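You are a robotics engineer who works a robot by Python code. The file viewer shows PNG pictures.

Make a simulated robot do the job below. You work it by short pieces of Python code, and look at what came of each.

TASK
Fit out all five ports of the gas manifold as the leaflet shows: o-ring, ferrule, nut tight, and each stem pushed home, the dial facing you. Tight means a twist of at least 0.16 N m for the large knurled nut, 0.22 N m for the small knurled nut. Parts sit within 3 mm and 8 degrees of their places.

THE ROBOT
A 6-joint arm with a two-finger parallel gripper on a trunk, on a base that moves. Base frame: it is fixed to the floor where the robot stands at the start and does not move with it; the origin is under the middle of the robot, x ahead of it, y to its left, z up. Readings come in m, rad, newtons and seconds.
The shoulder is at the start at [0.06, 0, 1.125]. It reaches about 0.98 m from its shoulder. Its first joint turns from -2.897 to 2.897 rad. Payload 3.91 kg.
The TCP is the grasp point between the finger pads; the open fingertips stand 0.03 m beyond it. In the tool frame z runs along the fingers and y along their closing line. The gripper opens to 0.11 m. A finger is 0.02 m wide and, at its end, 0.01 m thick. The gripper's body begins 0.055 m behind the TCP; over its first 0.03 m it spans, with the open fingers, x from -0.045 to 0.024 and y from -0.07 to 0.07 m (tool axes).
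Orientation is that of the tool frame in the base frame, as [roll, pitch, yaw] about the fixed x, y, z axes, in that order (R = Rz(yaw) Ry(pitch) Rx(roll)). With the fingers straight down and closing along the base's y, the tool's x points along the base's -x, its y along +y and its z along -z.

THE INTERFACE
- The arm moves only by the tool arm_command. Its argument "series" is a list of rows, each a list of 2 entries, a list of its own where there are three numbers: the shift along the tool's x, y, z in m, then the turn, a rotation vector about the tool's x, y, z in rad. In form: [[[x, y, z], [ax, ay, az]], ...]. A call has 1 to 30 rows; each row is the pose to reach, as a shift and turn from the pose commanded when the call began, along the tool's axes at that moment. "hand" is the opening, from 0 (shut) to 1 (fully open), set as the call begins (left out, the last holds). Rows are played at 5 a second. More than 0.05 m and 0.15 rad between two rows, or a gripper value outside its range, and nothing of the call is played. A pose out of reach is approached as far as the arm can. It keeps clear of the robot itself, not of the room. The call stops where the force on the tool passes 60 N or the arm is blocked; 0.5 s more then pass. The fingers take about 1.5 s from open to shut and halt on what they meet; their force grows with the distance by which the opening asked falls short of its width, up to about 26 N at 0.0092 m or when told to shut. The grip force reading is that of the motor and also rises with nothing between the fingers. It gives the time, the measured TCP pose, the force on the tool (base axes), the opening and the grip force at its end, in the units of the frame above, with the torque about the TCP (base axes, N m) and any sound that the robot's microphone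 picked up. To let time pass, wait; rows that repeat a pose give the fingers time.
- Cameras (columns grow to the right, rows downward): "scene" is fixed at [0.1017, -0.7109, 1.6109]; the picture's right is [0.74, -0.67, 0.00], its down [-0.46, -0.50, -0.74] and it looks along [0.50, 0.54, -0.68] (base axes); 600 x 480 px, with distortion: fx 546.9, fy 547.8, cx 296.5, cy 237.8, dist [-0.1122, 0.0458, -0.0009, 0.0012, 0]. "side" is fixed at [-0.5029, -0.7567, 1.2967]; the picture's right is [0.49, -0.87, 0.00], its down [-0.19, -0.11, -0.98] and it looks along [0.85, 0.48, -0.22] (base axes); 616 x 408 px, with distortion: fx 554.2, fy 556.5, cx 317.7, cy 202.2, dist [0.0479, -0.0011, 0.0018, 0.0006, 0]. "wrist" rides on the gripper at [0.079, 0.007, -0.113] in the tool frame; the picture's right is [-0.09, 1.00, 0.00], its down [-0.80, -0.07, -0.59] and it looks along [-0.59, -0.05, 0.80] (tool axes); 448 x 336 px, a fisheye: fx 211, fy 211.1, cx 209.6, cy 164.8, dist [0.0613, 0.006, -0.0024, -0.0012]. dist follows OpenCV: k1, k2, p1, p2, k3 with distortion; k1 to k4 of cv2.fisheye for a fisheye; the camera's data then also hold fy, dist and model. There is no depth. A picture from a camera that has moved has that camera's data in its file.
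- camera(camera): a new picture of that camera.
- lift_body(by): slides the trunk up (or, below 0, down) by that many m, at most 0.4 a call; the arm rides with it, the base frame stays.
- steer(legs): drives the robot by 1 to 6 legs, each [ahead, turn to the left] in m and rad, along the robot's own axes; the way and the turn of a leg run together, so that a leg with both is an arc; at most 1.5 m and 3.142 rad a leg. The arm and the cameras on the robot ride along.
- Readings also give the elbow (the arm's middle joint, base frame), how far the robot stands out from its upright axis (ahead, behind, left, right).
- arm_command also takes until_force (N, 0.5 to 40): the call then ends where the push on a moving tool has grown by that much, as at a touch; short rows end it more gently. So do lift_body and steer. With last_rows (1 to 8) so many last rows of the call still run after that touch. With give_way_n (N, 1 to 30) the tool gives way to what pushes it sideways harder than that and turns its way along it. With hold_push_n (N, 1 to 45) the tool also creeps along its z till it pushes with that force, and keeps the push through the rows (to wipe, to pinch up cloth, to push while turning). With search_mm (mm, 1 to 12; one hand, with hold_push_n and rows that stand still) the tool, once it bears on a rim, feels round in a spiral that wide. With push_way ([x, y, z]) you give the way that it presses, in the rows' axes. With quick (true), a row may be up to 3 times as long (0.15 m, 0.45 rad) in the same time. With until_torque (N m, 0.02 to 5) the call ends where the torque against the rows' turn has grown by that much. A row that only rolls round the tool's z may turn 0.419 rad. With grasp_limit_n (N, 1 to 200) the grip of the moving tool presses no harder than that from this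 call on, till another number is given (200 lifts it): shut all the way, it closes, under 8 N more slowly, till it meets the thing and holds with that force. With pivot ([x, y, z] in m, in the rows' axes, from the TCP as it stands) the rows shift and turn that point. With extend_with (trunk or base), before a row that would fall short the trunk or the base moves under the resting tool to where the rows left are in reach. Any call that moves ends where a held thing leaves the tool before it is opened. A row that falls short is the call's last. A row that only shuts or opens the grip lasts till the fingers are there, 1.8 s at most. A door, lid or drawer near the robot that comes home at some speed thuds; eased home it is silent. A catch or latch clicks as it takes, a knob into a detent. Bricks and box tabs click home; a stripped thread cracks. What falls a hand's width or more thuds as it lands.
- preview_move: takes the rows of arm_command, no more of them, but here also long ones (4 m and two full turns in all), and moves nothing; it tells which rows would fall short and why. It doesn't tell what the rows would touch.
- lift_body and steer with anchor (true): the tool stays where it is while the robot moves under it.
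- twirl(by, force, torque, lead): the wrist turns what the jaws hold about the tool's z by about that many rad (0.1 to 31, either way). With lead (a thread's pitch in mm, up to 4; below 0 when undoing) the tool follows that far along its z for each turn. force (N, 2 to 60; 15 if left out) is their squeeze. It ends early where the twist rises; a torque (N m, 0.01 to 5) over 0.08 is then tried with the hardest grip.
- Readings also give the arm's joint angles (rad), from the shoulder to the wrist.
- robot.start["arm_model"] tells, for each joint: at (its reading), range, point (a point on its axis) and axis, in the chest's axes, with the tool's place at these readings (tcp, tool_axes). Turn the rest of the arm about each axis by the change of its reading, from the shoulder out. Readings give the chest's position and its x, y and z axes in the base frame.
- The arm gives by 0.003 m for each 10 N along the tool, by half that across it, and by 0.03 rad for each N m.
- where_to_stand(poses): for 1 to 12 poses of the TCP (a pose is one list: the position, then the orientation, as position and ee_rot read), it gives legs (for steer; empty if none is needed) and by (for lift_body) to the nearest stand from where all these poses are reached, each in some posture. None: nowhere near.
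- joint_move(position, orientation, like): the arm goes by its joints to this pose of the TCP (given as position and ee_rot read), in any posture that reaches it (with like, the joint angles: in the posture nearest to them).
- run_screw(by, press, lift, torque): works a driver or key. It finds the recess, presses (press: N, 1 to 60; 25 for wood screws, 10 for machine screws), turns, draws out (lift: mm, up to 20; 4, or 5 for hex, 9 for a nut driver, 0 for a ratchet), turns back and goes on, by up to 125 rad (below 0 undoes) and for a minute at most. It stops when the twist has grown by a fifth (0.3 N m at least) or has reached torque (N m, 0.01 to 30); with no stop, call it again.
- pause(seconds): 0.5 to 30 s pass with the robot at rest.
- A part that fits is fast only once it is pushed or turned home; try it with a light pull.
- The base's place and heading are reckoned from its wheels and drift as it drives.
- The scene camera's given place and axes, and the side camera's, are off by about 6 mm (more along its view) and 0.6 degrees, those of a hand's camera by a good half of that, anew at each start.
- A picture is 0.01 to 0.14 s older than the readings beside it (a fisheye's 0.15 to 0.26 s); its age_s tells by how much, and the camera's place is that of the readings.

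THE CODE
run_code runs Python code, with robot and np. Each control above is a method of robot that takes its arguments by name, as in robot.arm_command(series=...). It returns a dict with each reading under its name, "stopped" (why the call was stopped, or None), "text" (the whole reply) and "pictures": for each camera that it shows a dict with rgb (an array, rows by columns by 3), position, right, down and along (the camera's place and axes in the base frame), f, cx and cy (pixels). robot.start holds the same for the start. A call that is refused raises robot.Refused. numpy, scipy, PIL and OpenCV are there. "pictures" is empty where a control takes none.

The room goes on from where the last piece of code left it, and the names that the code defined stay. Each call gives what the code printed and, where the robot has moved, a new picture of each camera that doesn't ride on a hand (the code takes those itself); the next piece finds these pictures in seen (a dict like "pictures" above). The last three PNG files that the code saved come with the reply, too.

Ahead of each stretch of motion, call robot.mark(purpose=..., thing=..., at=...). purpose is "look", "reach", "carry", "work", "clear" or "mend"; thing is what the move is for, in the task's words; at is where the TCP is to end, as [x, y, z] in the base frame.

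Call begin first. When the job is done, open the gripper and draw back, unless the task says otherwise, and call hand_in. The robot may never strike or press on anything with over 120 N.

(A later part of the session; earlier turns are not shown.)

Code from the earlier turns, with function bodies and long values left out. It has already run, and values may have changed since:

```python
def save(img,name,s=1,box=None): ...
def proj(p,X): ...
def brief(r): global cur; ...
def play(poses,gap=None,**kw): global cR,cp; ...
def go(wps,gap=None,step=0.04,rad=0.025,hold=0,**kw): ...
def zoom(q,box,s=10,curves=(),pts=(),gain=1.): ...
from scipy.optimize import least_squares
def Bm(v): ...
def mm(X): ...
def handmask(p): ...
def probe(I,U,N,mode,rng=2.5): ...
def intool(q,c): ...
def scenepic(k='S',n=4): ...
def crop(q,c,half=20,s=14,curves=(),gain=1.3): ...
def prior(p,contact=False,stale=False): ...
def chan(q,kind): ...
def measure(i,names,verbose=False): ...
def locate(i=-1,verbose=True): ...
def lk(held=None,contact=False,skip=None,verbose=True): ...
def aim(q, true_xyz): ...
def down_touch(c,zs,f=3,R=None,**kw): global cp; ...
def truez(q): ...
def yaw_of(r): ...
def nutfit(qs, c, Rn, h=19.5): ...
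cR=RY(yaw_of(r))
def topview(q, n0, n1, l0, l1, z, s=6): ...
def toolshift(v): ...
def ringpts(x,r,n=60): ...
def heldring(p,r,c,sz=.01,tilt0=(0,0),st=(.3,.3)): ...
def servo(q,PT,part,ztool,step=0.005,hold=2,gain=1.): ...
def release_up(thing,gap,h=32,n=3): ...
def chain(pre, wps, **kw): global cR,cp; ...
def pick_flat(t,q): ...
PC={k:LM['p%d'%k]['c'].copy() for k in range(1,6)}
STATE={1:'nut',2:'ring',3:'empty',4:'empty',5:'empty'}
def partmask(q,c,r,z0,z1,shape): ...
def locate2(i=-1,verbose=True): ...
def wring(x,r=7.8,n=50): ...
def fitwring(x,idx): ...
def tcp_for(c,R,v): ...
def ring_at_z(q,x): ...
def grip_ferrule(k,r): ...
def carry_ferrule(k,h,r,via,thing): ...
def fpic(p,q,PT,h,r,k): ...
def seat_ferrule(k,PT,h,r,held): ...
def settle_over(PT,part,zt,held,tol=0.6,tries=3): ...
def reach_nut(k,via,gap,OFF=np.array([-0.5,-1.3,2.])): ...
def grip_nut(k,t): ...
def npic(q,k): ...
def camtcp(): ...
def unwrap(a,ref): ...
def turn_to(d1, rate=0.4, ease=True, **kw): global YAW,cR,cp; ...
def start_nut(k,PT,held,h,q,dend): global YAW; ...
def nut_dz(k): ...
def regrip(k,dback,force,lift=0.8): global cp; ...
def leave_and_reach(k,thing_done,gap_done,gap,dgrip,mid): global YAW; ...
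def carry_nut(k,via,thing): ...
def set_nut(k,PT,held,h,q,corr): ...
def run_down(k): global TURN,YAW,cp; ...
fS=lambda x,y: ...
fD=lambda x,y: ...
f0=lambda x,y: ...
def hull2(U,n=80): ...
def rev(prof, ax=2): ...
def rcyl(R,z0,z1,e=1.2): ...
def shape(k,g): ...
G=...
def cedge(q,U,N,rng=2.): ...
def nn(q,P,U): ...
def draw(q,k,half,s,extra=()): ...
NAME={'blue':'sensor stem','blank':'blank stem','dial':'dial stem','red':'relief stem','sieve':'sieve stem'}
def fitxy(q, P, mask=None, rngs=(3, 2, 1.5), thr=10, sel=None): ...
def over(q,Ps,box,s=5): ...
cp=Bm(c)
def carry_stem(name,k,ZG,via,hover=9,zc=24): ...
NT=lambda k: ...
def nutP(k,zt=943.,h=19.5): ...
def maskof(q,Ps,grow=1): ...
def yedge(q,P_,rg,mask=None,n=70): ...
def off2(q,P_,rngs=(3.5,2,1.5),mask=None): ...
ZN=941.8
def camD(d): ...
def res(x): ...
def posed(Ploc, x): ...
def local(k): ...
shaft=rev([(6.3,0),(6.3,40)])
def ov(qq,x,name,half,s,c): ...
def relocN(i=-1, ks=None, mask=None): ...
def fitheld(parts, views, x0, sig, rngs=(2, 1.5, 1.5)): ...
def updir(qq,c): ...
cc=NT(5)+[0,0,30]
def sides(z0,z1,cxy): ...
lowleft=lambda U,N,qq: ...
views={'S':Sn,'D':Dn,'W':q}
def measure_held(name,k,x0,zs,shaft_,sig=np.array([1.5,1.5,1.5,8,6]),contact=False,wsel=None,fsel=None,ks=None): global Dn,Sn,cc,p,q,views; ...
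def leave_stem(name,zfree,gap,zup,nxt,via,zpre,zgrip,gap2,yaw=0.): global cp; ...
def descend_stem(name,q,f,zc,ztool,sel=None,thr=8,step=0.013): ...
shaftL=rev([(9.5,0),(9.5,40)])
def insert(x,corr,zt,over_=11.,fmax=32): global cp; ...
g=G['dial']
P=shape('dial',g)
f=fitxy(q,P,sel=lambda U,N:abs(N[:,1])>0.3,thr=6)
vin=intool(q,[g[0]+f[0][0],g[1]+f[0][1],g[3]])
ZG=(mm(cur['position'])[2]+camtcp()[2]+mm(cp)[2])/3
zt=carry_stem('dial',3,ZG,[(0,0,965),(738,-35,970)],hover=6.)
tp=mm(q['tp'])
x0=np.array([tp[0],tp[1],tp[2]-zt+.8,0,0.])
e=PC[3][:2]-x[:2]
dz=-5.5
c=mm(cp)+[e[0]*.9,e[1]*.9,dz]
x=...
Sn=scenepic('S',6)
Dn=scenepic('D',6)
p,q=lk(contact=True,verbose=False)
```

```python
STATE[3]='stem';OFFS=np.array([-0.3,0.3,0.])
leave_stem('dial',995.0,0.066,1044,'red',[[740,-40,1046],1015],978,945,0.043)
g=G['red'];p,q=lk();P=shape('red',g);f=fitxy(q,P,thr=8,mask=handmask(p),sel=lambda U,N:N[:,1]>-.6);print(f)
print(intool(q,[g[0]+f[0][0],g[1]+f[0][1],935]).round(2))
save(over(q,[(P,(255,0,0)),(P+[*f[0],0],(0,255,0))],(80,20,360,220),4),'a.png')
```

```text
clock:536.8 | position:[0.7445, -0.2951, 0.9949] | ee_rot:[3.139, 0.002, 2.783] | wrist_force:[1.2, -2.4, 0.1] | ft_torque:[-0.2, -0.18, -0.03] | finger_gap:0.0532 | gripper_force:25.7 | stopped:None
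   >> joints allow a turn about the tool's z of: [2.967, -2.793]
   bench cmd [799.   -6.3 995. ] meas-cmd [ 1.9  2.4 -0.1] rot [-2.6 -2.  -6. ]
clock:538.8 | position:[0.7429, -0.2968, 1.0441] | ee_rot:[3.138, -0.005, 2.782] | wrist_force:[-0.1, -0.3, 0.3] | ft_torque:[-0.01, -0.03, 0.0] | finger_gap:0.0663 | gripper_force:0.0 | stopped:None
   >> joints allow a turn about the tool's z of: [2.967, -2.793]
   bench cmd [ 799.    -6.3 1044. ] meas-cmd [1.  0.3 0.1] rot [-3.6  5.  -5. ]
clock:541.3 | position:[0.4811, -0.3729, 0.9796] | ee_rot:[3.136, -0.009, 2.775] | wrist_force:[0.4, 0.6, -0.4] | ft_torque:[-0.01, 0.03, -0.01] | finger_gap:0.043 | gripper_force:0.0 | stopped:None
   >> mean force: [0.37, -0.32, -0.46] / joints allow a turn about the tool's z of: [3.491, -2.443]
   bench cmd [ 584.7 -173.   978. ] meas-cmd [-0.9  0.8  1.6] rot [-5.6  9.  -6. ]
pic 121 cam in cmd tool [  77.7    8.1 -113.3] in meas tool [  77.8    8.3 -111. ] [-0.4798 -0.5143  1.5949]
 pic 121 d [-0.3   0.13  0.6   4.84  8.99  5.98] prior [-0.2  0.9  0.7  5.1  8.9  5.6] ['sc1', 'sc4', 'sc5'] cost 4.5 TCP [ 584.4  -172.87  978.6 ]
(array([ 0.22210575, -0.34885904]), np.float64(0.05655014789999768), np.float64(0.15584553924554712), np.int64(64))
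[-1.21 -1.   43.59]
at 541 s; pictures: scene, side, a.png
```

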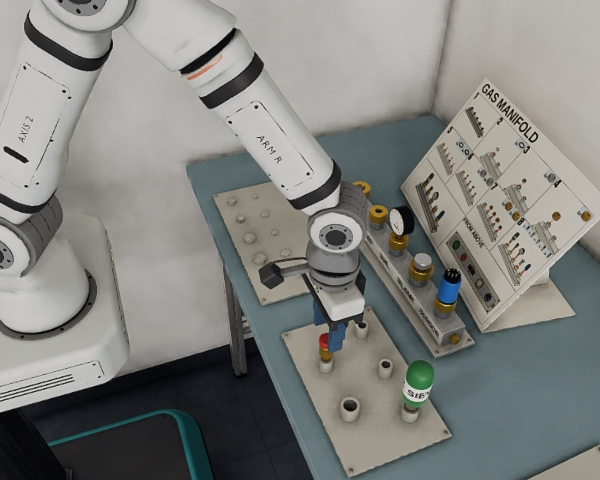

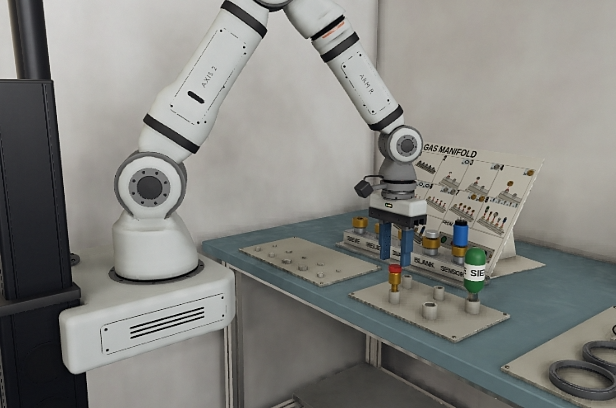

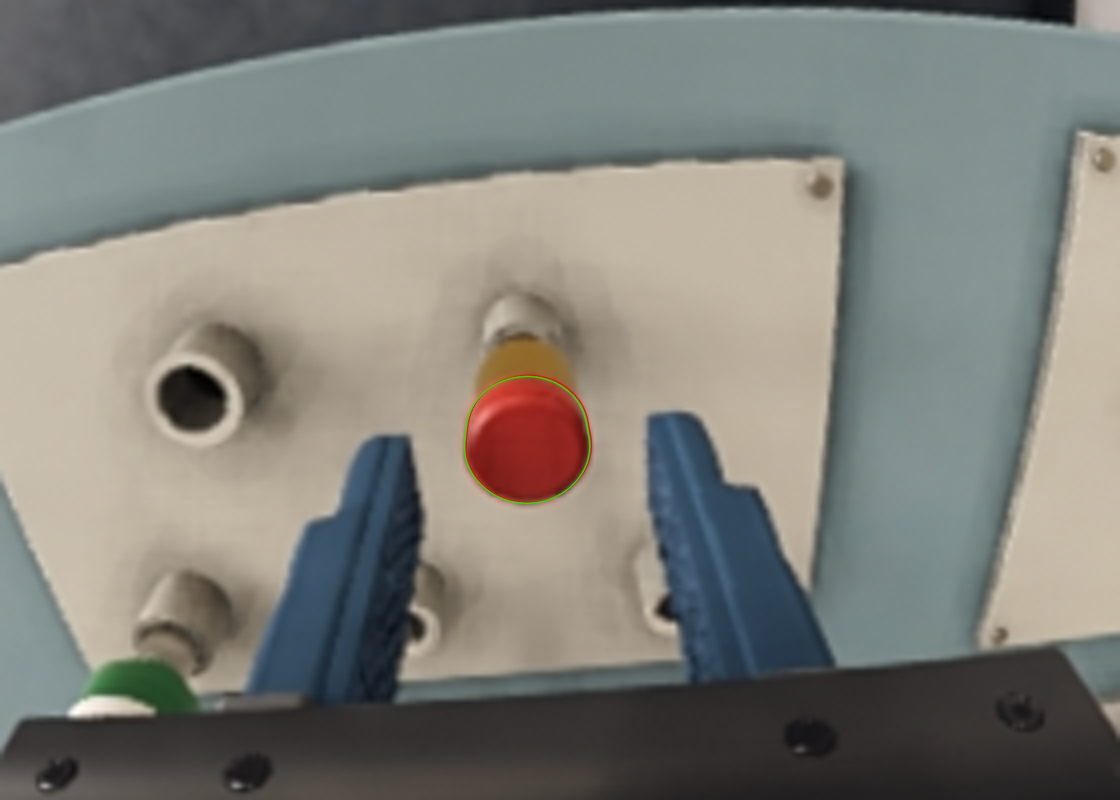

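```python
p,q,f,v=descend_stem('red',q,f,935.,10.,sel=lambda U,N:N[:,1]>-.6,step=0.012)
assert abs(v[0])<3 and abs(v[1])<2.5
c=toolshift([v[0]*.8 if abs(v[0])>.8 else 0,v[1]*.7 if abs(v[1])>.8 else 0])
play([(Bm(c),cR)]*4,gap=0.0,grasp_limit_n=200)
assert 0.020<cur['finger_gap']<0.029
p,q=lk(verbose=False,contact=True);f=fitxy(q,P,sel=lambda U,N:N[:,1]>0.3,thr=6);vin=intool(q,[g[0]+f[0][0],g[1]+f[0][1],935]);print(f,vin.round(2))
ZG=(mm(cur['position'])[2]+camtcp()[2]+mm(cp)[2])/3;print('grip z',ZG)
OFFS=np.array([-1.0,-0.3,0.])
zt=carry_stem('red',2,ZG,[(0,0,945),(735,52,968)],hover=6.)
p,q=lk(verbose=False);tp=mm(q['tp']);x0=np.array([tp[0],tp[1],tp[2]-zt+.8,0,0.])
x=measure_held('red',2,x0,(12,26,35),shaft,wsel=lambda U,N,qq:abs(N[:,1])>0.35,fsel=lambda U,N,qq:(N[:,0]<.1),ks=[1,2,3])
```

```text
clock:542.8 | position:[0.4824, -0.3737, 0.9455] | ee_rot:[3.136, -0.009, 2.775] | wrist_force:[-0.4, 0.5, 0.0] | ft_torque:[0.01, -0.03, 0.03] | finger_gap:0.043 | gripper_force:0.1 | stopped:None
   >> mean force: [-0.08, -0.2, 0.18] / joints allow a turn about the tool's z of: [3.491, -2.443]
   bench cmd [ 585.7 -173.8  944.4] meas-cmd [-0.4  1.4  1.1] rot [-5.6  9.  -6. ]
pic 122 cam in cmd tool [  77.8    7.7 -115.7] in meas tool [  78.4    7.4 -113.9] [-0.4786 -0.514   1.5959]
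 pic 122 d [-1.06  0.15  1.25  4.95  9.64  5.54] prior [-0.1  0.9  1.3  5.   9.4  5.1] ['sc1', 'sc5'] cost 4.9 TCP [ 584.67 -173.69  945.66]
(array([-0.1496934 ,  0.28284468]), np.float64(0.32201467903439607), np.float64(0.18248671276160167), np.int64(63)) [-0.29  0.62 10.67]
clock:544.2 | position:[0.4826, -0.3738, 0.9454] | ee_rot:[3.138, -0.009, 2.775] | wrist_force:[0.1, 0.1, 0.6] | ft_torque:[0.0, -0.02, 0.0] | finger_gap:0.0249 | gripper_force:25.3 | stopped:None
   >> mean force: [-0.08, -0.15, 0.26] / joints allow a turn about the tool's z of: [3.491, -2.443]
   bench cmd [ 585.7 -173.8  944.4] meas-cmd [-0.2  1.4  1. ] rot [-3.6  9.  -6. ]
pic 123 cam in cmd tool [  77.6    7.6 -115.6] in meas tool [  78.4    7.1 -113.9] [-0.478  -0.5142  1.5958]
(array([-0.26957365, -0.70403112]), np.float64(0.4625450195285339), np.float64(0.1567764621194101), np.int64(36)) [-0.15 -0.1  11.01]
grip z 945.6223277765248
clock:547.9 | position:[0.7702, -0.2198, 1.0296] | ee_rot:[3.141, -0.011, 2.783] | wrist_force:[0.3, -0.3, -0.9] | ft_torque:[-0.01, 0.04, -0.02] | finger_gap:0.0255 | gripper_force:26.1 | stopped:None
   >> mean force: [-0.12, -0.26, -1.61] / joints allow a turn about the tool's z of: [2.967, -2.967]
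   bench cmd [ 798.4   74.3 1030.1] meas-cmd [-1.   1.4 -0.5] rot [-0.6 11.  -2. ]
pic 124 cam in cmd tool [  77.6    6.5 -114.3] in meas tool [  77.9    5.3 -113.9] [-0.474  -0.5167  1.5977]
pic 125 cam in cmd tool [  77.6    6.5 -114.3] in meas tool [  77.9    5.3 -113.9] [-0.474  -0.5167  1.5977]
  relocN d [-0.08 -0.15  0.54  0.16 11.28  2.17] [70, 56, 39] TCP [ 798.33   74.15 1030.66]
  held [797.8   76.51 950.36  -1.81 -36.69] [('S', 59, np.float64(-0.0)), ('D', 68, np.float64(0.08)), ('W', 82, np.float64(0.21)), ('S', 26, np.float64(-0.14)), ('D', 47, np.float64(-0.59))]
  tip - hole [-1.61  1.91] height 8.6
at 548 s; pictures: scene, side, a.png
```

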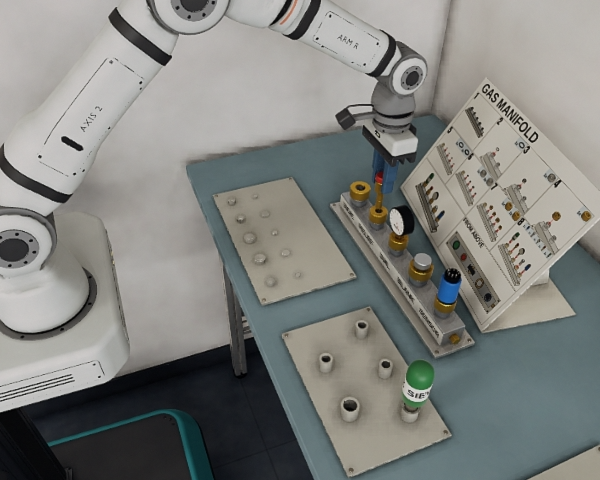

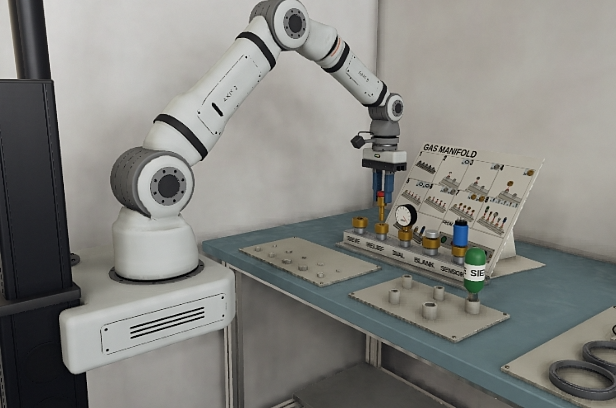

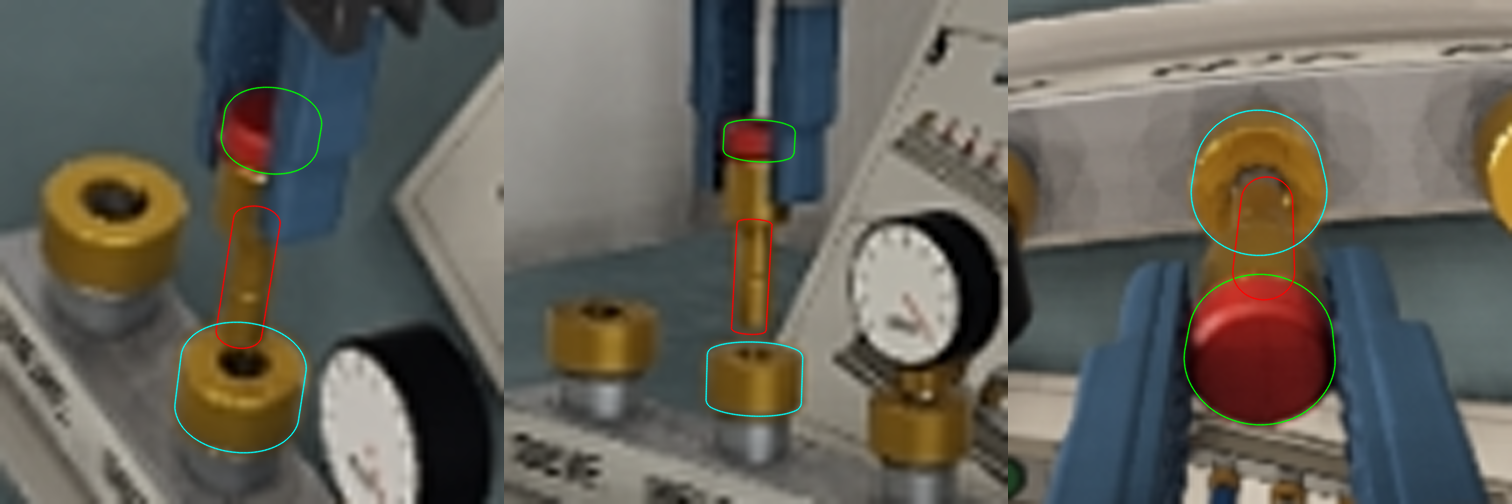

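```python
brass=rcyl(11.3,40.5,65,1.2)
def fitheld2(parts,views,x0,sig,rngs=(2,1.5,1.5)):
    x=x0.copy()
    for rg in rngs:
        E=[]
        for P_,kind,sels in parts:
            for v,sel in sels.items():
                qq=views[v];U,N=hull2(proj(qq,Bm(posed(P_,x))),110)
                if kind=='c': o,w=cedge(qq,U,N,rg)
                else: o,w=probe(kind(qq),U,N,'down',rg)
                ok=(w>5)&sel(U,N,qq);E.append((P_,v,(U+o[:,None]*N)[ok]))
        E=[e for e in E if len(e[2])>2]
        def res(y):
            y=y-1000;return np.concatenate([(nn(views[v],posed(P_,y[:5]),V)-y[5+j])/1. for j,(P_,v,V) in enumerate(E)]+[(y[:5]-x0)/sig,y[5:]/.25])
        f=least_squares(res,np.r_[x,np.zeros(len(E))]+1000,loss='cauchy',f_scale=.6,diff_step=5e-5);x=f.x[:5]-1000
    print('  held',x.round(2),[(v,len(V),round(b_-1000,2)) for (P_,v,V),b_ in zip(E,f.x[5:])]);return x,E
RBk=lambda qq:chan(qq,'RB')
def fit_red(x0):
    z=x0[2]
    x,E=fitheld2([(local('red'),'c',{'W':lambda U,N,qq:N[:,1]>0.2}),(brass,RBk,{'S':lambda U,N,qq:(N[:,0]<-.6),'D':lambda U,N,qq:(N[:,0]<-.6)}),(shaft,RBk,{'S':sides(z+14,z+27,x0[:2]),'D':sides(z+5,z+35,x0[:2])})],views,x0,np.array([1.5,1.5,1.,10,8]))
    print('  tip - hole',(x[:2]-PC[2][:2]).round(2),'height',round(x[2]-ZN,1))
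    def ov(qq,half,s,c):
        u=np.round(proj(qq,Bm(c))[0]).astype(int)
        return over(qq,[(posed(local('red'),x),(0,255,0)),(posed(brass,x),(0,255,0)),(posed(shaft,x),(255,0,0)),(nutP(2,ZN),(0,255,255))],(u[0]-half,u[1]-half,u[0]+half,u[1]+half),s)
    save(np.hstack([ov(Sn,28,10,NT(2)+[0,0,30]),ov(Dn,28,10,NT(2)+[0,0,30]),ov(q,56,5,NT(2)+[0,0,35])]),'a.png');return x
x=fit_red(x0)
```

```text
held [797.3   74.22 951.64  -6.64   0.15] [('W', 46, np.float64(0.09)), ('S', 34, np.float64(0.01)), ('D', 30, np.float64(-0.02)), ('S', 23, np.float64(-0.11)), ('D', 61, np.float64(-0.15))]
  tip - hole [-2.11 -0.37] height 9.8
at 548 s; pictures: a.png
```

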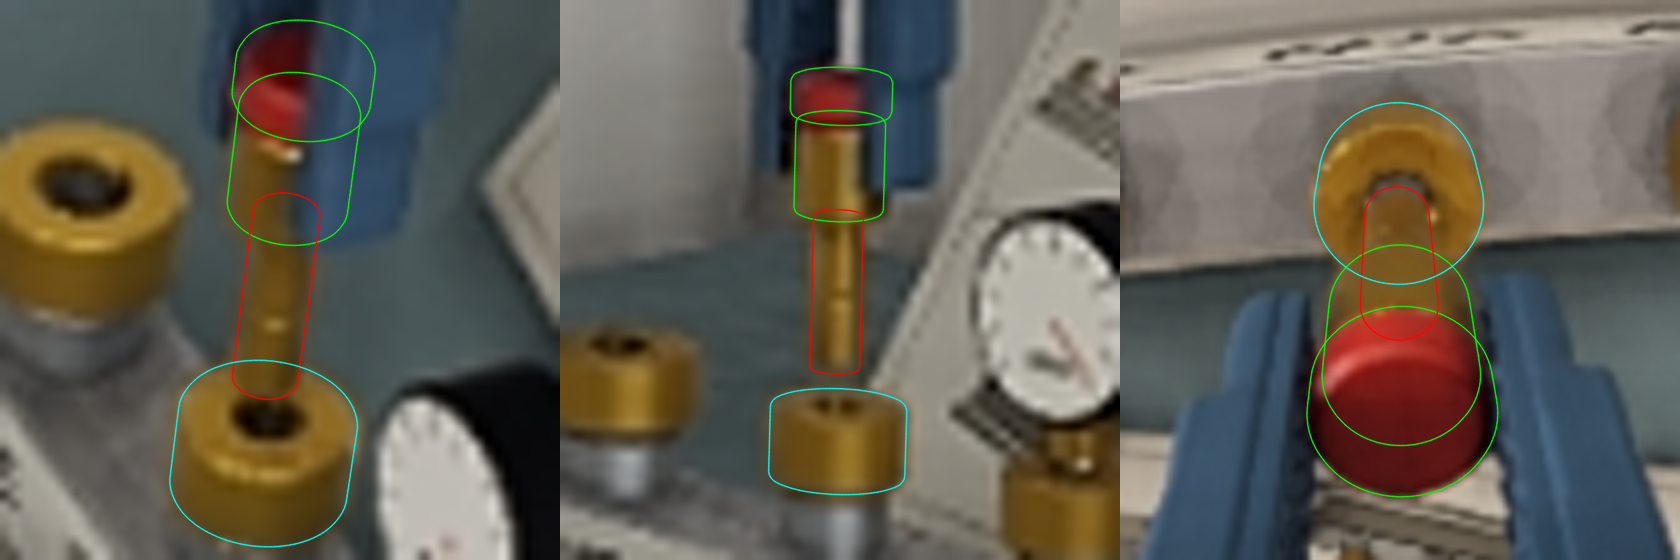

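```python
robot.mark(purpose='work',thing=NAME['red'],at=Bm([*PC[2][:2],984]).tolist())
e=PC[2][:2]-x[:2];dz=-6.3;c=mm(cp)+[e[0]*.9,e[1]*.9,dz]
go([(Bm(c),cR.copy())],step=0.004,hold=2)
x1=x+[e[0]*.9,e[1]*.9,dz-.5,0,0]
p,q=lk(verbose=False);Sn=scenepic('S',8);Dn=scenepic('D',8)
q=relocN(-1,[1,2,3],maskof(q,[posed(local('red'),x1),posed(brass,x1),posed(shaft,x1)],2));views={'S':Sn,'D':Dn,'W':q}
x=fit_red(x1)
```

```text
clock:549.0 | position:[0.773, -0.2221, 1.0239] | ee_rot:[3.141, -0.013, 2.783] | wrist_force:[0.0, -0.2, -1.1] | ft_torque:[-0.02, 0.01, 0.01] | finger_gap:0.0255 | gripper_force:26.0 | stopped:None
   >> mean force: [0.09, -0.39, -1.21] / joints allow a turn about the tool's z of: [2.967, -2.967]
   bench cmd [ 800.3   74.6 1023.8] meas-cmd [ 0.5 -0.1  0.1] rot [-0.6 13.  -2. ]
pic 126 cam in cmd tool [  77.1    7.3 -114. ] in meas tool [  79.1    7.6 -112.9] [-0.4718 -0.5152  1.5994]
  relocN d [ 0.51  0.24  0.48  0.09 13.29  2.35] [70, 51, 39] TCP [ 800.82   74.88 1024.3 ]
  held [799.72  74.88 945.12  -5.8    0.41] [('W', 46, np.float64(0.08)), ('S', 34, np.float64(0.05)), ('D', 30, np.float64(-0.07)), ('S', 23, np.float64(-0.11)), ('D', 62, np.float64(-0.17))]
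  tip - hole [0.31 0.28] height 3.3
at 549 s; pictures: scene, side, a.png
```

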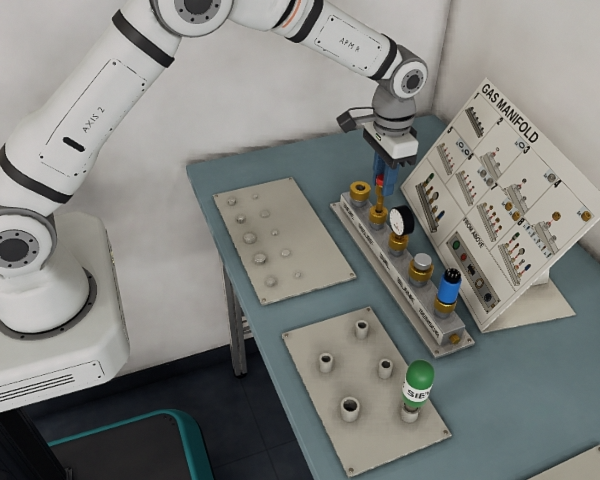

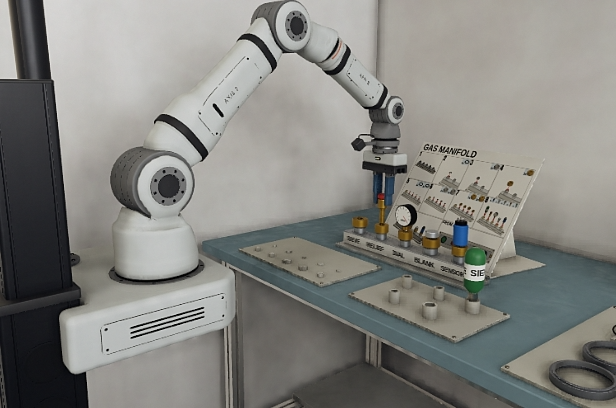

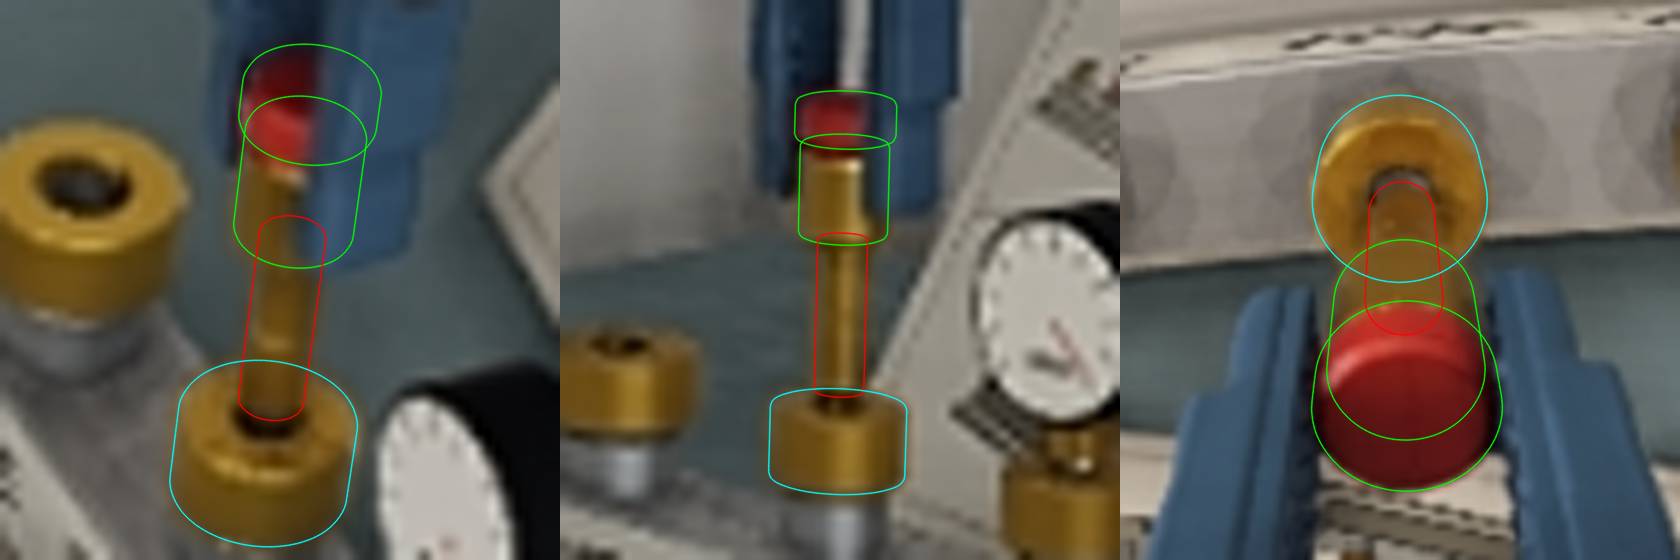

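```python
ok,zm=insert(x,(-0.2,-0.2),zt)
Sn=scenepic('S',6);Dn=scenepic('D',6);p,q=lk(contact=True,verbose=False)
save(np.hstack([crop(Sn,NT(2)+[0,0,15],25,10),crop(Dn,NT(2)+[0,0,15],25,10),zoom(q,np.array([165,75,265,175]),5)]),'a.png')
```

```text
clock:551.9 | position:[0.7725, -0.222, 1.0053] | ee_rot:[3.141, -0.013, 2.783] | wrist_force:[-0.9, 0.0, 1.7] | ft_torque:[0.0, 0.03, 0.01] | finger_gap:0.0255 | gripper_force:25.5 | stopped:stopped in row 11: the force on the tool changed by as much as was asked; the commanded pose now lies on the row's line, as far along as the tool got
   >> joints allow a turn about the tool's z of: [2.967, -2.967] / stopped in row 11: the force on the tool changed by as much as was asked; the commanded pose now lies on the row's line, as far along as the tool got
   (cmd pose now unknown: resync)
   bench cmd [ 800.3   74.4 1005.3] meas-cmd [0. 0. 0.] rot [-0.6 13.  -2. ]
   touch; cmd [ 800.1   74.4 1006.1]
depth at first resistance 15.5 True
clock:555.4 | position:[0.7702, -0.2212, 0.9841] | ee_rot:[3.138, 0.003, 2.783] | wrist_force:[-0.2, -0.9, 22.3] | ft_torque:[-0.06, 0.05, -0.01] | finger_gap:0.0255 | gripper_force:26.0 | stopped:None
   >> mean force: [-0.32, -0.9, 22.61] / joints allow a turn about the tool's z of: [2.967, -2.967] / heard: snap
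   bench cmd [800.1  74.4 972.3] meas-cmd [-2.2 -0.1 11.8] rot [-3.6 -3.  -2. ]
depth 38.1 TCP z 984.1 [-0.2, -0.9, 22.3]
pic 127 cam in cmd tool [  78.6    6.5 -123.6] in meas tool [  76.     7.1 -112. ] [-0.4875 -0.5265  1.5954]
at 555 s; pictures: scene, side, a.png
```

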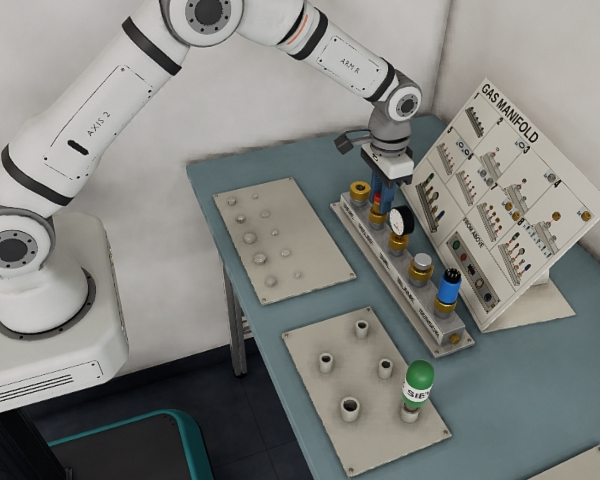

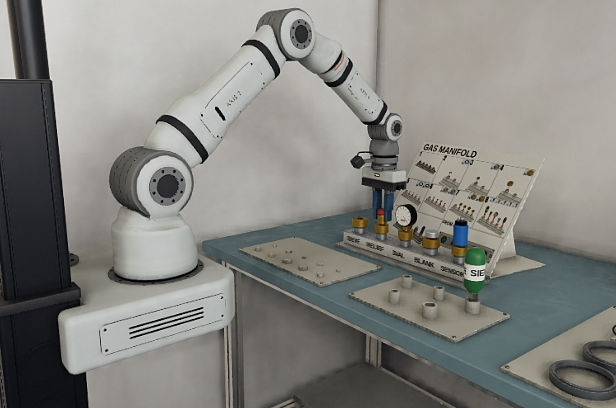

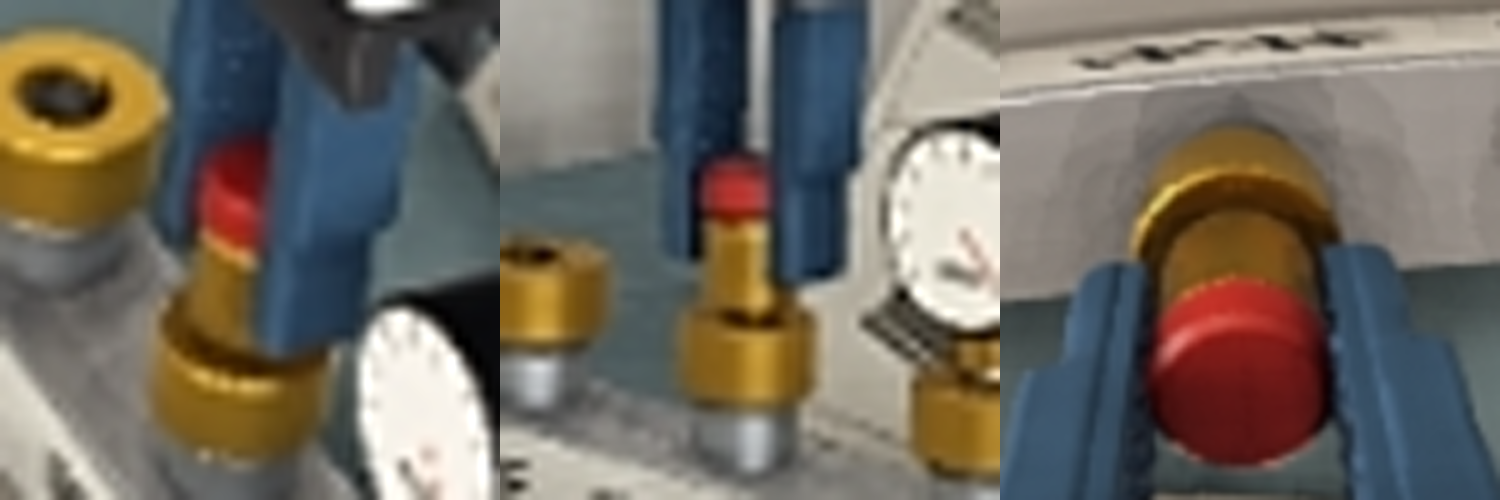

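```python
STATE[2]='stem';OFFS=np.array([-0.3,0.,0.])
leave_stem('red',983.5,0.041,1022,'sieve',[[725,55,1038],1042],1006,975,0.054)
g=G['sieve'];p,q=lk();P=shape('sieve',g);f=fitxy(q,P,thr=8,mask=handmask(p),sel=lambda U,N:N[:,1]>-.6);print(f)
print(intool(q,[g[0]+f[0][0],g[1]+f[0][1],960]).round(2))
save(over(q,[(P,(255,0,0)),(P+[*f[0],0],(0,255,0))],(80,20,360,220),4),'a.png')
```

```text
clock:556.1 | position:[0.7705, -0.2212, 0.9841] | ee_rot:[3.138, -0.001, 2.782] | wrist_force:[-0.2, -1.3, 0.5] | ft_torque:[-0.12, -0.07, 0.0] | finger_gap:0.0255 | gripper_force:25.6 | stopped:None
   >> joints allow a turn about the tool's z of: [2.967, -2.967]
   bench cmd [800.1  74.4 983.5] meas-cmd [-2.   0.   0.6] rot [-3.6  1.  -1. ]
clock:558.2 | position:[0.7728, -0.221, 1.0211] | ee_rot:[3.138, -0.001, 2.782] | wrist_force:[-0.6, 0.4, -1.0] | ft_torque:[0.02, -0.03, -0.01] | finger_gap:0.0411 | gripper_force:0.1 | stopped:None
   >> joints allow a turn about the tool's z of: [2.967, -2.967]
   bench cmd [ 800.1   74.4 1022. ] meas-cmd [ 0.1  1.1 -0.9] rot [-3.6  1.  -1. ]
clock:561.5 | position:[0.5167, -0.5199, 1.0056] | ee_rot:[3.137, -0.003, 2.772] | wrist_force:[0.2, 0.1, 0.9] | ft_torque:[0.02, 0.01, 0.02] | finger_gap:0.0542 | gripper_force:0.0 | stopped:None
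   >> mean force: [-0.12, 0.03, -0.3] / joints allow a turn about the tool's z of: [3.491, -2.269]
   bench cmd [ 670.1 -298.2 1006. ] meas-cmd [ 0.4  2.1 -0.4] rot [-4.6  3.  -3. ]
pic 128 cam in cmd tool [  77.4    7.7 -111.8] in meas tool [  78.1    6.4 -111.9] [-0.4829 -0.5201  1.5927]
 pic 128 d [ 1.43 -0.1  -0.89  2.51  2.82  3.86] prior [ 0.5  1.2 -0.3  3.5  3.1  4.4] ['sc4', 'sc6'] cost 6.4 TCP [ 671.53 -298.3  1005.11]
(array([0.69612158, 0.24937723]), np.float64(0.45337855912862324), np.float64(0.23264057305766528), np.int64(73))
[ 0.31  0.24 45.11]
at 562 s; pictures: scene, side, a.png
```

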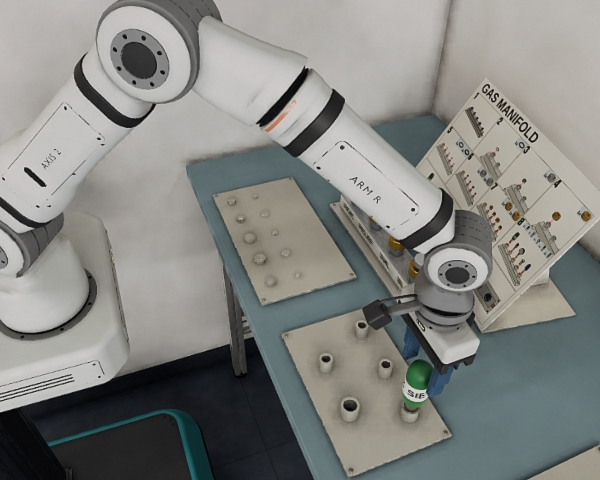

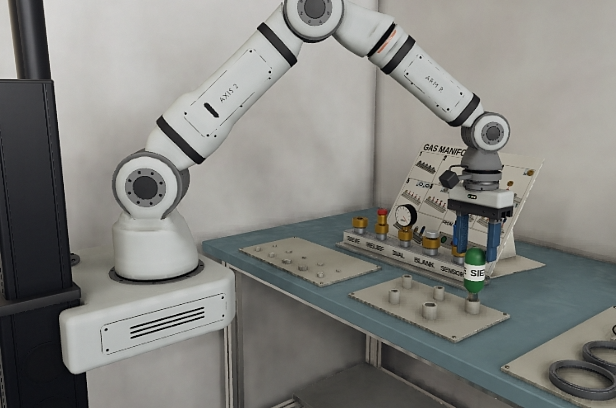

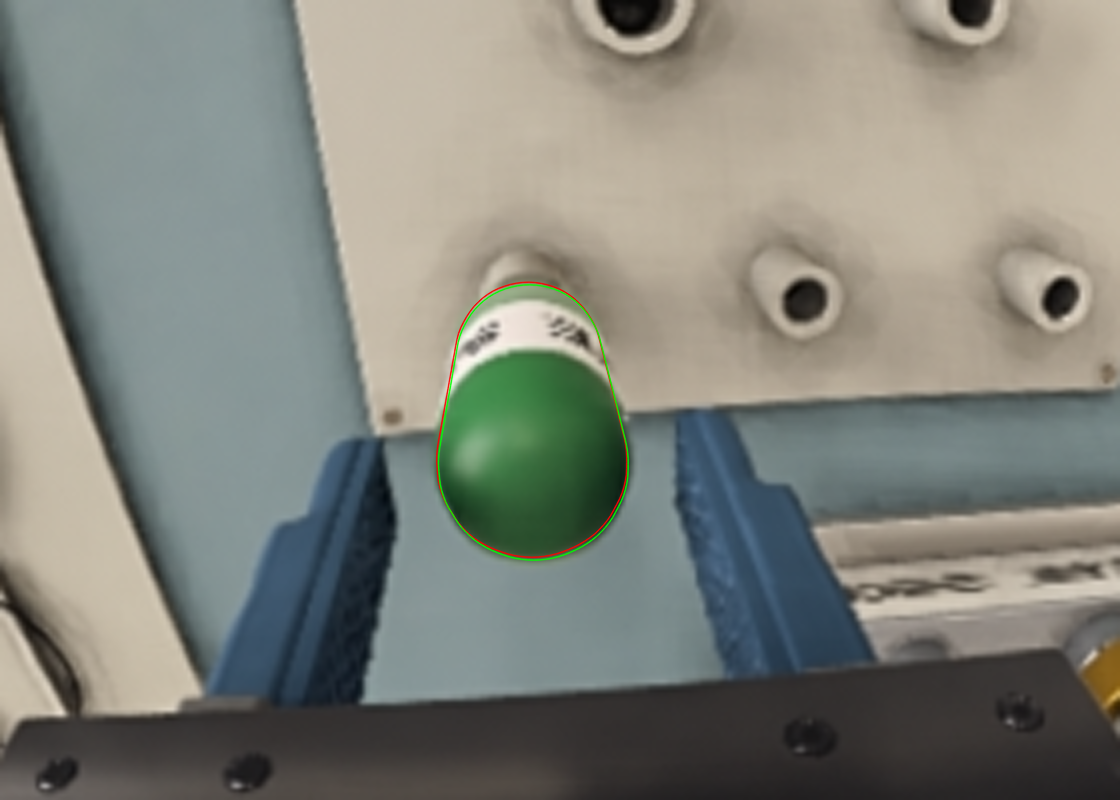

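```python
p,q,f,v=descend_stem('sieve',q,f,960.,12.,sel=lambda U,N:N[:,1]<.6,step=0.012)
assert abs(v[0])<3 and abs(v[1])<2.5
c=toolshift([v[0]*.8 if abs(v[0])>1 else 0,v[1]*.7 if abs(v[1])>.8 else 0])
play([(Bm(c),cR)]*4,gap=0.0,grasp_limit_n=200)
assert 0.033<cur['finger_gap']<0.041
p,q=lk(verbose=False,contact=True);f=fitxy(q,P,sel=lambda U,N:abs(N[:,1])>0.3,thr=6,mask=handmask(p));vin=intool(q,[g[0]+f[0][0],g[1]+f[0][1],960]);print(f,vin.round(2))
ZG=(mm(cur['position'])[2]+camtcp()[2]+mm(cp)[2])/3;print('grip z',ZG)
OFFS=np.array([0.,-0.2,0.])
zt=carry_stem('sieve',1,ZG,[(0,0,940),(718,125,968)],hover=6.)
p,q=lk(verbose=False);tp=mm(q['tp']);x0=np.array([tp[0],tp[1],tp[2]-zt+.8,0,0.])
x=measure_held('sieve',1,x0,(12,26,33),shaftL,wsel=lambda U,N,qq:(N[:,1]<-0.1),fsel=lambda U,N,qq:(N@updir(qq,cc)<.2)&((N[:,0]<.25)|(N@updir(qq,cc)<-.3))&(N@updir(qq,cc)>-.85),ks=[1,2,3])
```

```text
clock:563.0 | position:[0.516, -0.5203, 0.9712] | ee_rot:[3.137, -0.003, 2.772] | wrist_force:[-0.5, -1.2, 0.3] | ft_torque:[-0.01, 0.02, 0.0] | finger_gap:0.0542 | gripper_force:0.0 | stopped:None
   >> mean force: [0.07, 0.21, -0.46] / joints allow a turn about the tool's z of: [3.491, -2.269]
   bench cmd [ 669.8 -298.   972.9] meas-cmd [ 0.2  1.2 -1.7] rot [-4.6  3.  -3. ]
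pic 129 cam in cmd tool [  78.5    8.1 -112.3] in meas tool [  79.     7.6 -113.7] [-0.4819 -0.5196  1.5953]
 pic 129 d [ 0.22  0.22 -1.32  2.91  3.64  3.04] prior [ 0.   0.9 -0.6  3.7  3.6  3.2] ['sc4', 'sc6'] cost 2.5 TCP [ 670.06 -297.78  971.56]
(array([0.11697188, 0.77715747]), np.float64(0.5802010106060607), np.float64(0.2839581836416869), np.int64(66)) [-0.5   0.32 11.56]
clock:564.4 | position:[0.5163, -0.5204, 0.971] | ee_rot:[3.137, -0.005, 2.772] | wrist_force:[0.5, 0.3, 0.1] | ft_torque:[0.02, 0.0, 0.02] | finger_gap:0.0376 | gripper_force:26.5 | stopped:None
   >> mean force: [-0.05, 0.14, 0.49] / joints allow a turn about the tool's z of: [3.491, -2.269]
   bench cmd [ 669.8 -298.   972.9] meas-cmd [ 0.5  1.3 -1.9] rot [-4.6  5.  -3. ]
pic 130 cam in cmd tool [  77.3    7.8 -111.8] in meas tool [  78.4    7.3 -113.3] [-0.4811 -0.5193  1.5934]
(array([-0.16470551,  0.92303104]), np.float64(0.4042440949731372), np.float64(0.3352471207383587), np.int64(35)) [ 0.25 -0.1  10.82]
grip z 972.0210207770673
clock:568.9 | position:[0.7989, -0.1457, 1.0557] | ee_rot:[3.141, -0.004, 2.783] | wrist_force:[0.1, 0.1, -1.6] | ft_torque:[0.01, -0.01, -0.01] | finger_gap:0.0376 | gripper_force:25.6 | stopped:None
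   >> mean force: [0.27, -0.32, -2.47] / joints allow a turn about the tool's z of: [2.793, -3.142]
   bench cmd [ 798.2  154.7 1056.5] meas-cmd [-1.   0.4 -0.8] rot [-0.6  4.  -2. ]
pic 131 cam in cmd tool [  78.5    8.3 -111.9] in meas tool [  77.9    8.1 -112.4] [-0.4799 -0.5241  1.5957]
pic 132 cam in cmd tool [  78.5    8.3 -111.9] in meas tool [  77.9    8.1 -112.4] [-0.4799 -0.5241  1.5957]
  relocN d [-1.11  0.87 -0.86 -0.19  3.44  1.61] [44, 55, 49] TCP [ 797.04  155.59 1055.66]
  held [797.92 155.46 951.37 -25.77   0.47] [('S', 44, np.float64(-0.05)), ('D', 44, np.float64(-0.15)), ('W', 63, np.float64(0.73)), ('S', 20, np.float64(0.11)), ('D', 38, np.float64(-0.13))]
  tip - hole [-0.23  0.53] height 9.6
at 569 s; pictures: scene, side, a.png
```

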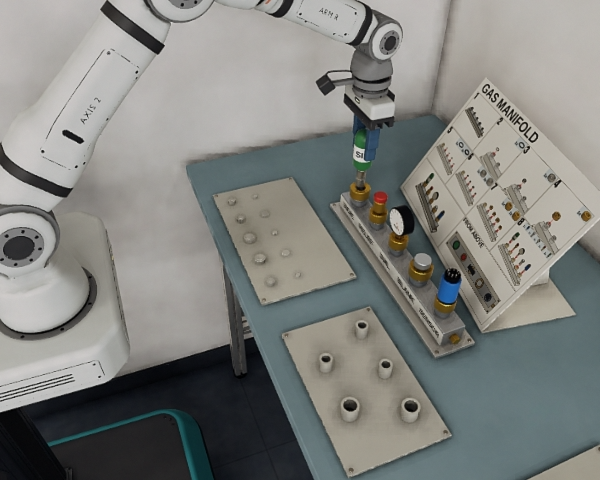

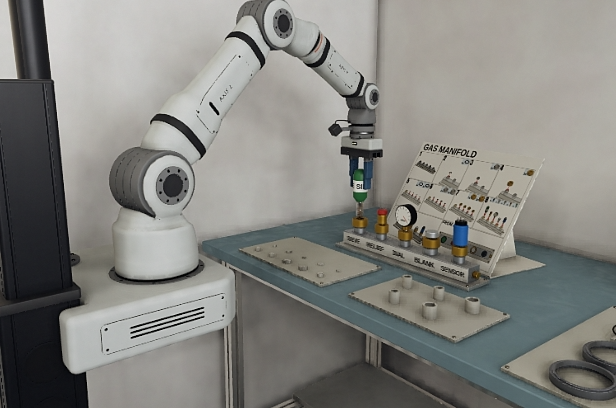

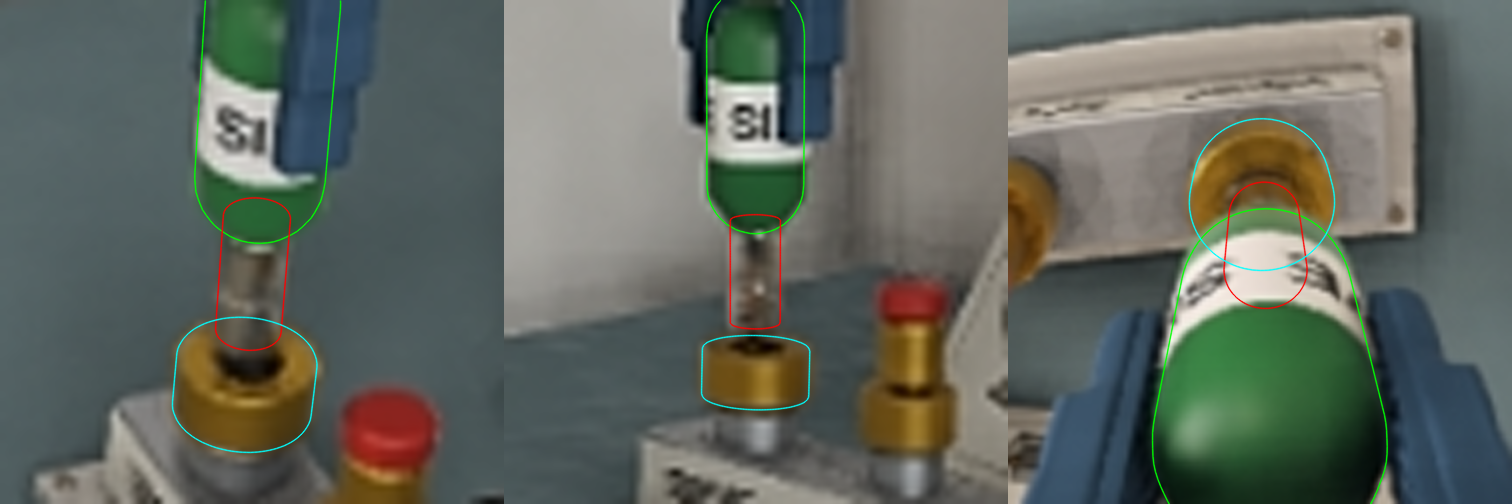

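```python
robot.mark(purpose='work',thing=NAME['sieve'],at=Bm([*PC[1][:2],1010]).tolist())
G['sieve'][2]=18.75
c=mm(cp)+[0.9,-0.5,-5.5]
go([(Bm(c),cR.copy())],step=0.004,hold=2)
x=measure_held('sieve',1,np.array([798.1,155,944.3,0,0.]),(14,26,33),shaftL,sig=np.array([1.5,1.5,1.,5,5]),wsel=lambda U,N,qq:(N[:,1]<-0.1),fsel=lambda U,N,qq:(N@updir(qq,cc)<.2)&((N[:,0]<.25)|(N@updir(qq,cc)<-.3))&(N@updir(qq,cc)>-.85),ks=[1,2,3])
print(intool(q,[*PC[1][:2],ZN]).round(2))
```

```text
clock:569.8 | position:[0.8005, -0.146, 1.0493] | ee_rot:[-3.14, -0.004, 2.783] | wrist_force:[-0.4, -0.3, -0.5] | ft_torque:[0.02, -0.01, -0.02] | finger_gap:0.0376 | gripper_force:25.5 | stopped:None
   >> mean force: [-0.16, -0.52, -2.33] / joints allow a turn about the tool's z of: [2.793, -3.142]
   bench cmd [ 799.1  154.2 1051. ] meas-cmd [-0.3  1.2 -1.7] rot [ 1.6  4.  -2. ]
pic 133 cam in cmd tool [  79.     8.6 -111.1] in meas tool [  79.1    7.4 -112.5] [-0.4752 -0.524   1.5974]
  relocN d [ 0.05  0.95 -0.23 -2.46  4.73  0.75] [41, 54, 48] TCP [ 799.1   155.18 1050.79]
  held [798.83 154.84 947.18  -2.4    2.3 ] [('S', 43, np.float64(-0.17)), ('D', 44, np.float64(-0.34)), ('W', 63, np.float64(0.6)), ('S', 16, np.float64(-0.02)), ('D', 33, np.float64(-0.03))]
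  tip - hole [ 0.68 -0.08] height 5.4
[  0.44   0.02 109.  ]
at 570 s; pictures: scene, side, a.png
```

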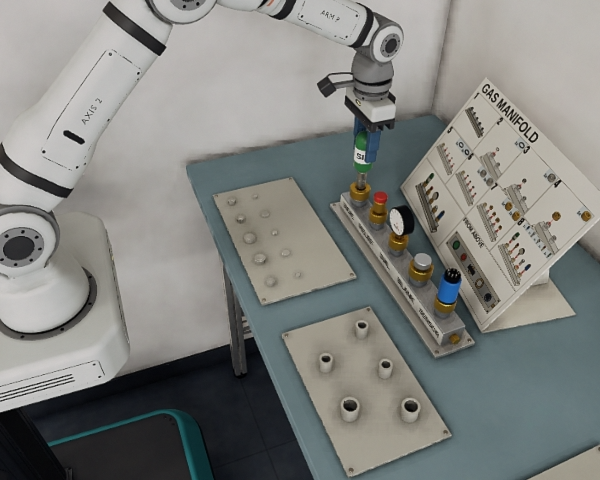

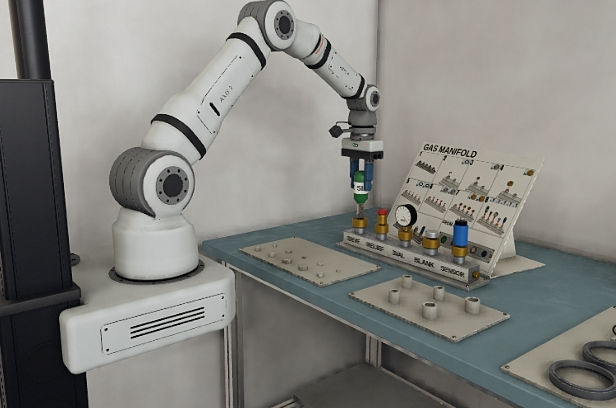

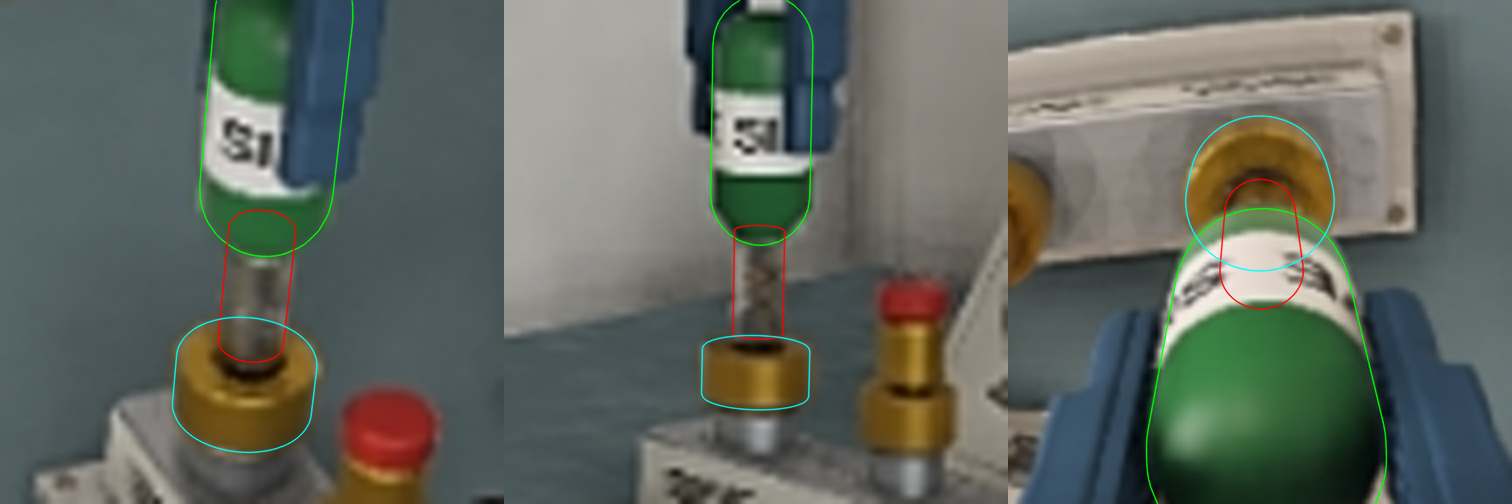

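```python
ok,zm=insert(x,(-0.4,0.0),zt)
Sn=scenepic('S',6);Dn=scenepic('D',6);p,q=lk(contact=True,verbose=False)
save(np.hstack([crop(Sn,NT(1)+[0,0,15],25,10),crop(Dn,NT(1)+[0,0,15],25,10),zoom(q,np.array([165,75,265,175]),5)]),'a.png')
```

```text
clock:572.6 | position:[0.8012, -0.1463, 1.0291] | ee_rot:[3.141, -0.006, 2.783] | wrist_force:[-0.2, 0.6, -1.4] | ft_torque:[0.04, 0.03, -0.04] | finger_gap:0.0376 | gripper_force:25.9 | stopped:stopped in row 11: the force on the tool changed by as much as was asked; the commanded pose now lies on the row's line, as far along as the tool got
   >> joints allow a turn about the tool's z of: [2.793, -3.142] / stopped in row 11: the force on the tool changed by as much as was asked; the commanded pose now lies on the row's line, as far along as the tool got
   (cmd pose now unknown: resync)
   bench cmd [ 799.5  155.4 1029.1] meas-cmd [0. 0. 0.] rot [-0.6  6.  -2. ]
   touch; cmd [ 798.7  154.2 1029.8]
depth at first resistance 19.0 True
clock:575.8 | position:[0.8001, -0.1463, 1.0107] | ee_rot:[3.141, 0.001, 2.782] | wrist_force:[-0.5, -1.5, 17.9] | ft_torque:[0.06, 0.14, -0.02] | finger_gap:0.0376 | gripper_force:25.9 | stopped:None
   >> mean force: [-0.07, -1.35, 17.18] / joints allow a turn about the tool's z of: [2.793, -3.142] / heard: snap
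   bench cmd [798.7 154.2 999.4] meas-cmd [-0.2  0.8 11.3] rot [-0.6 -1.  -1. ]
depth 38.2 TCP z 1010.4 [-0.5, -1.5, 17.9]
pic 134 cam in cmd tool [  79.6    8.9 -122.8] in meas tool [  79.3    8.2 -111.6] [-0.4815 -0.5263  1.5957]
at 576 s; pictures: scene, side, a.png
```

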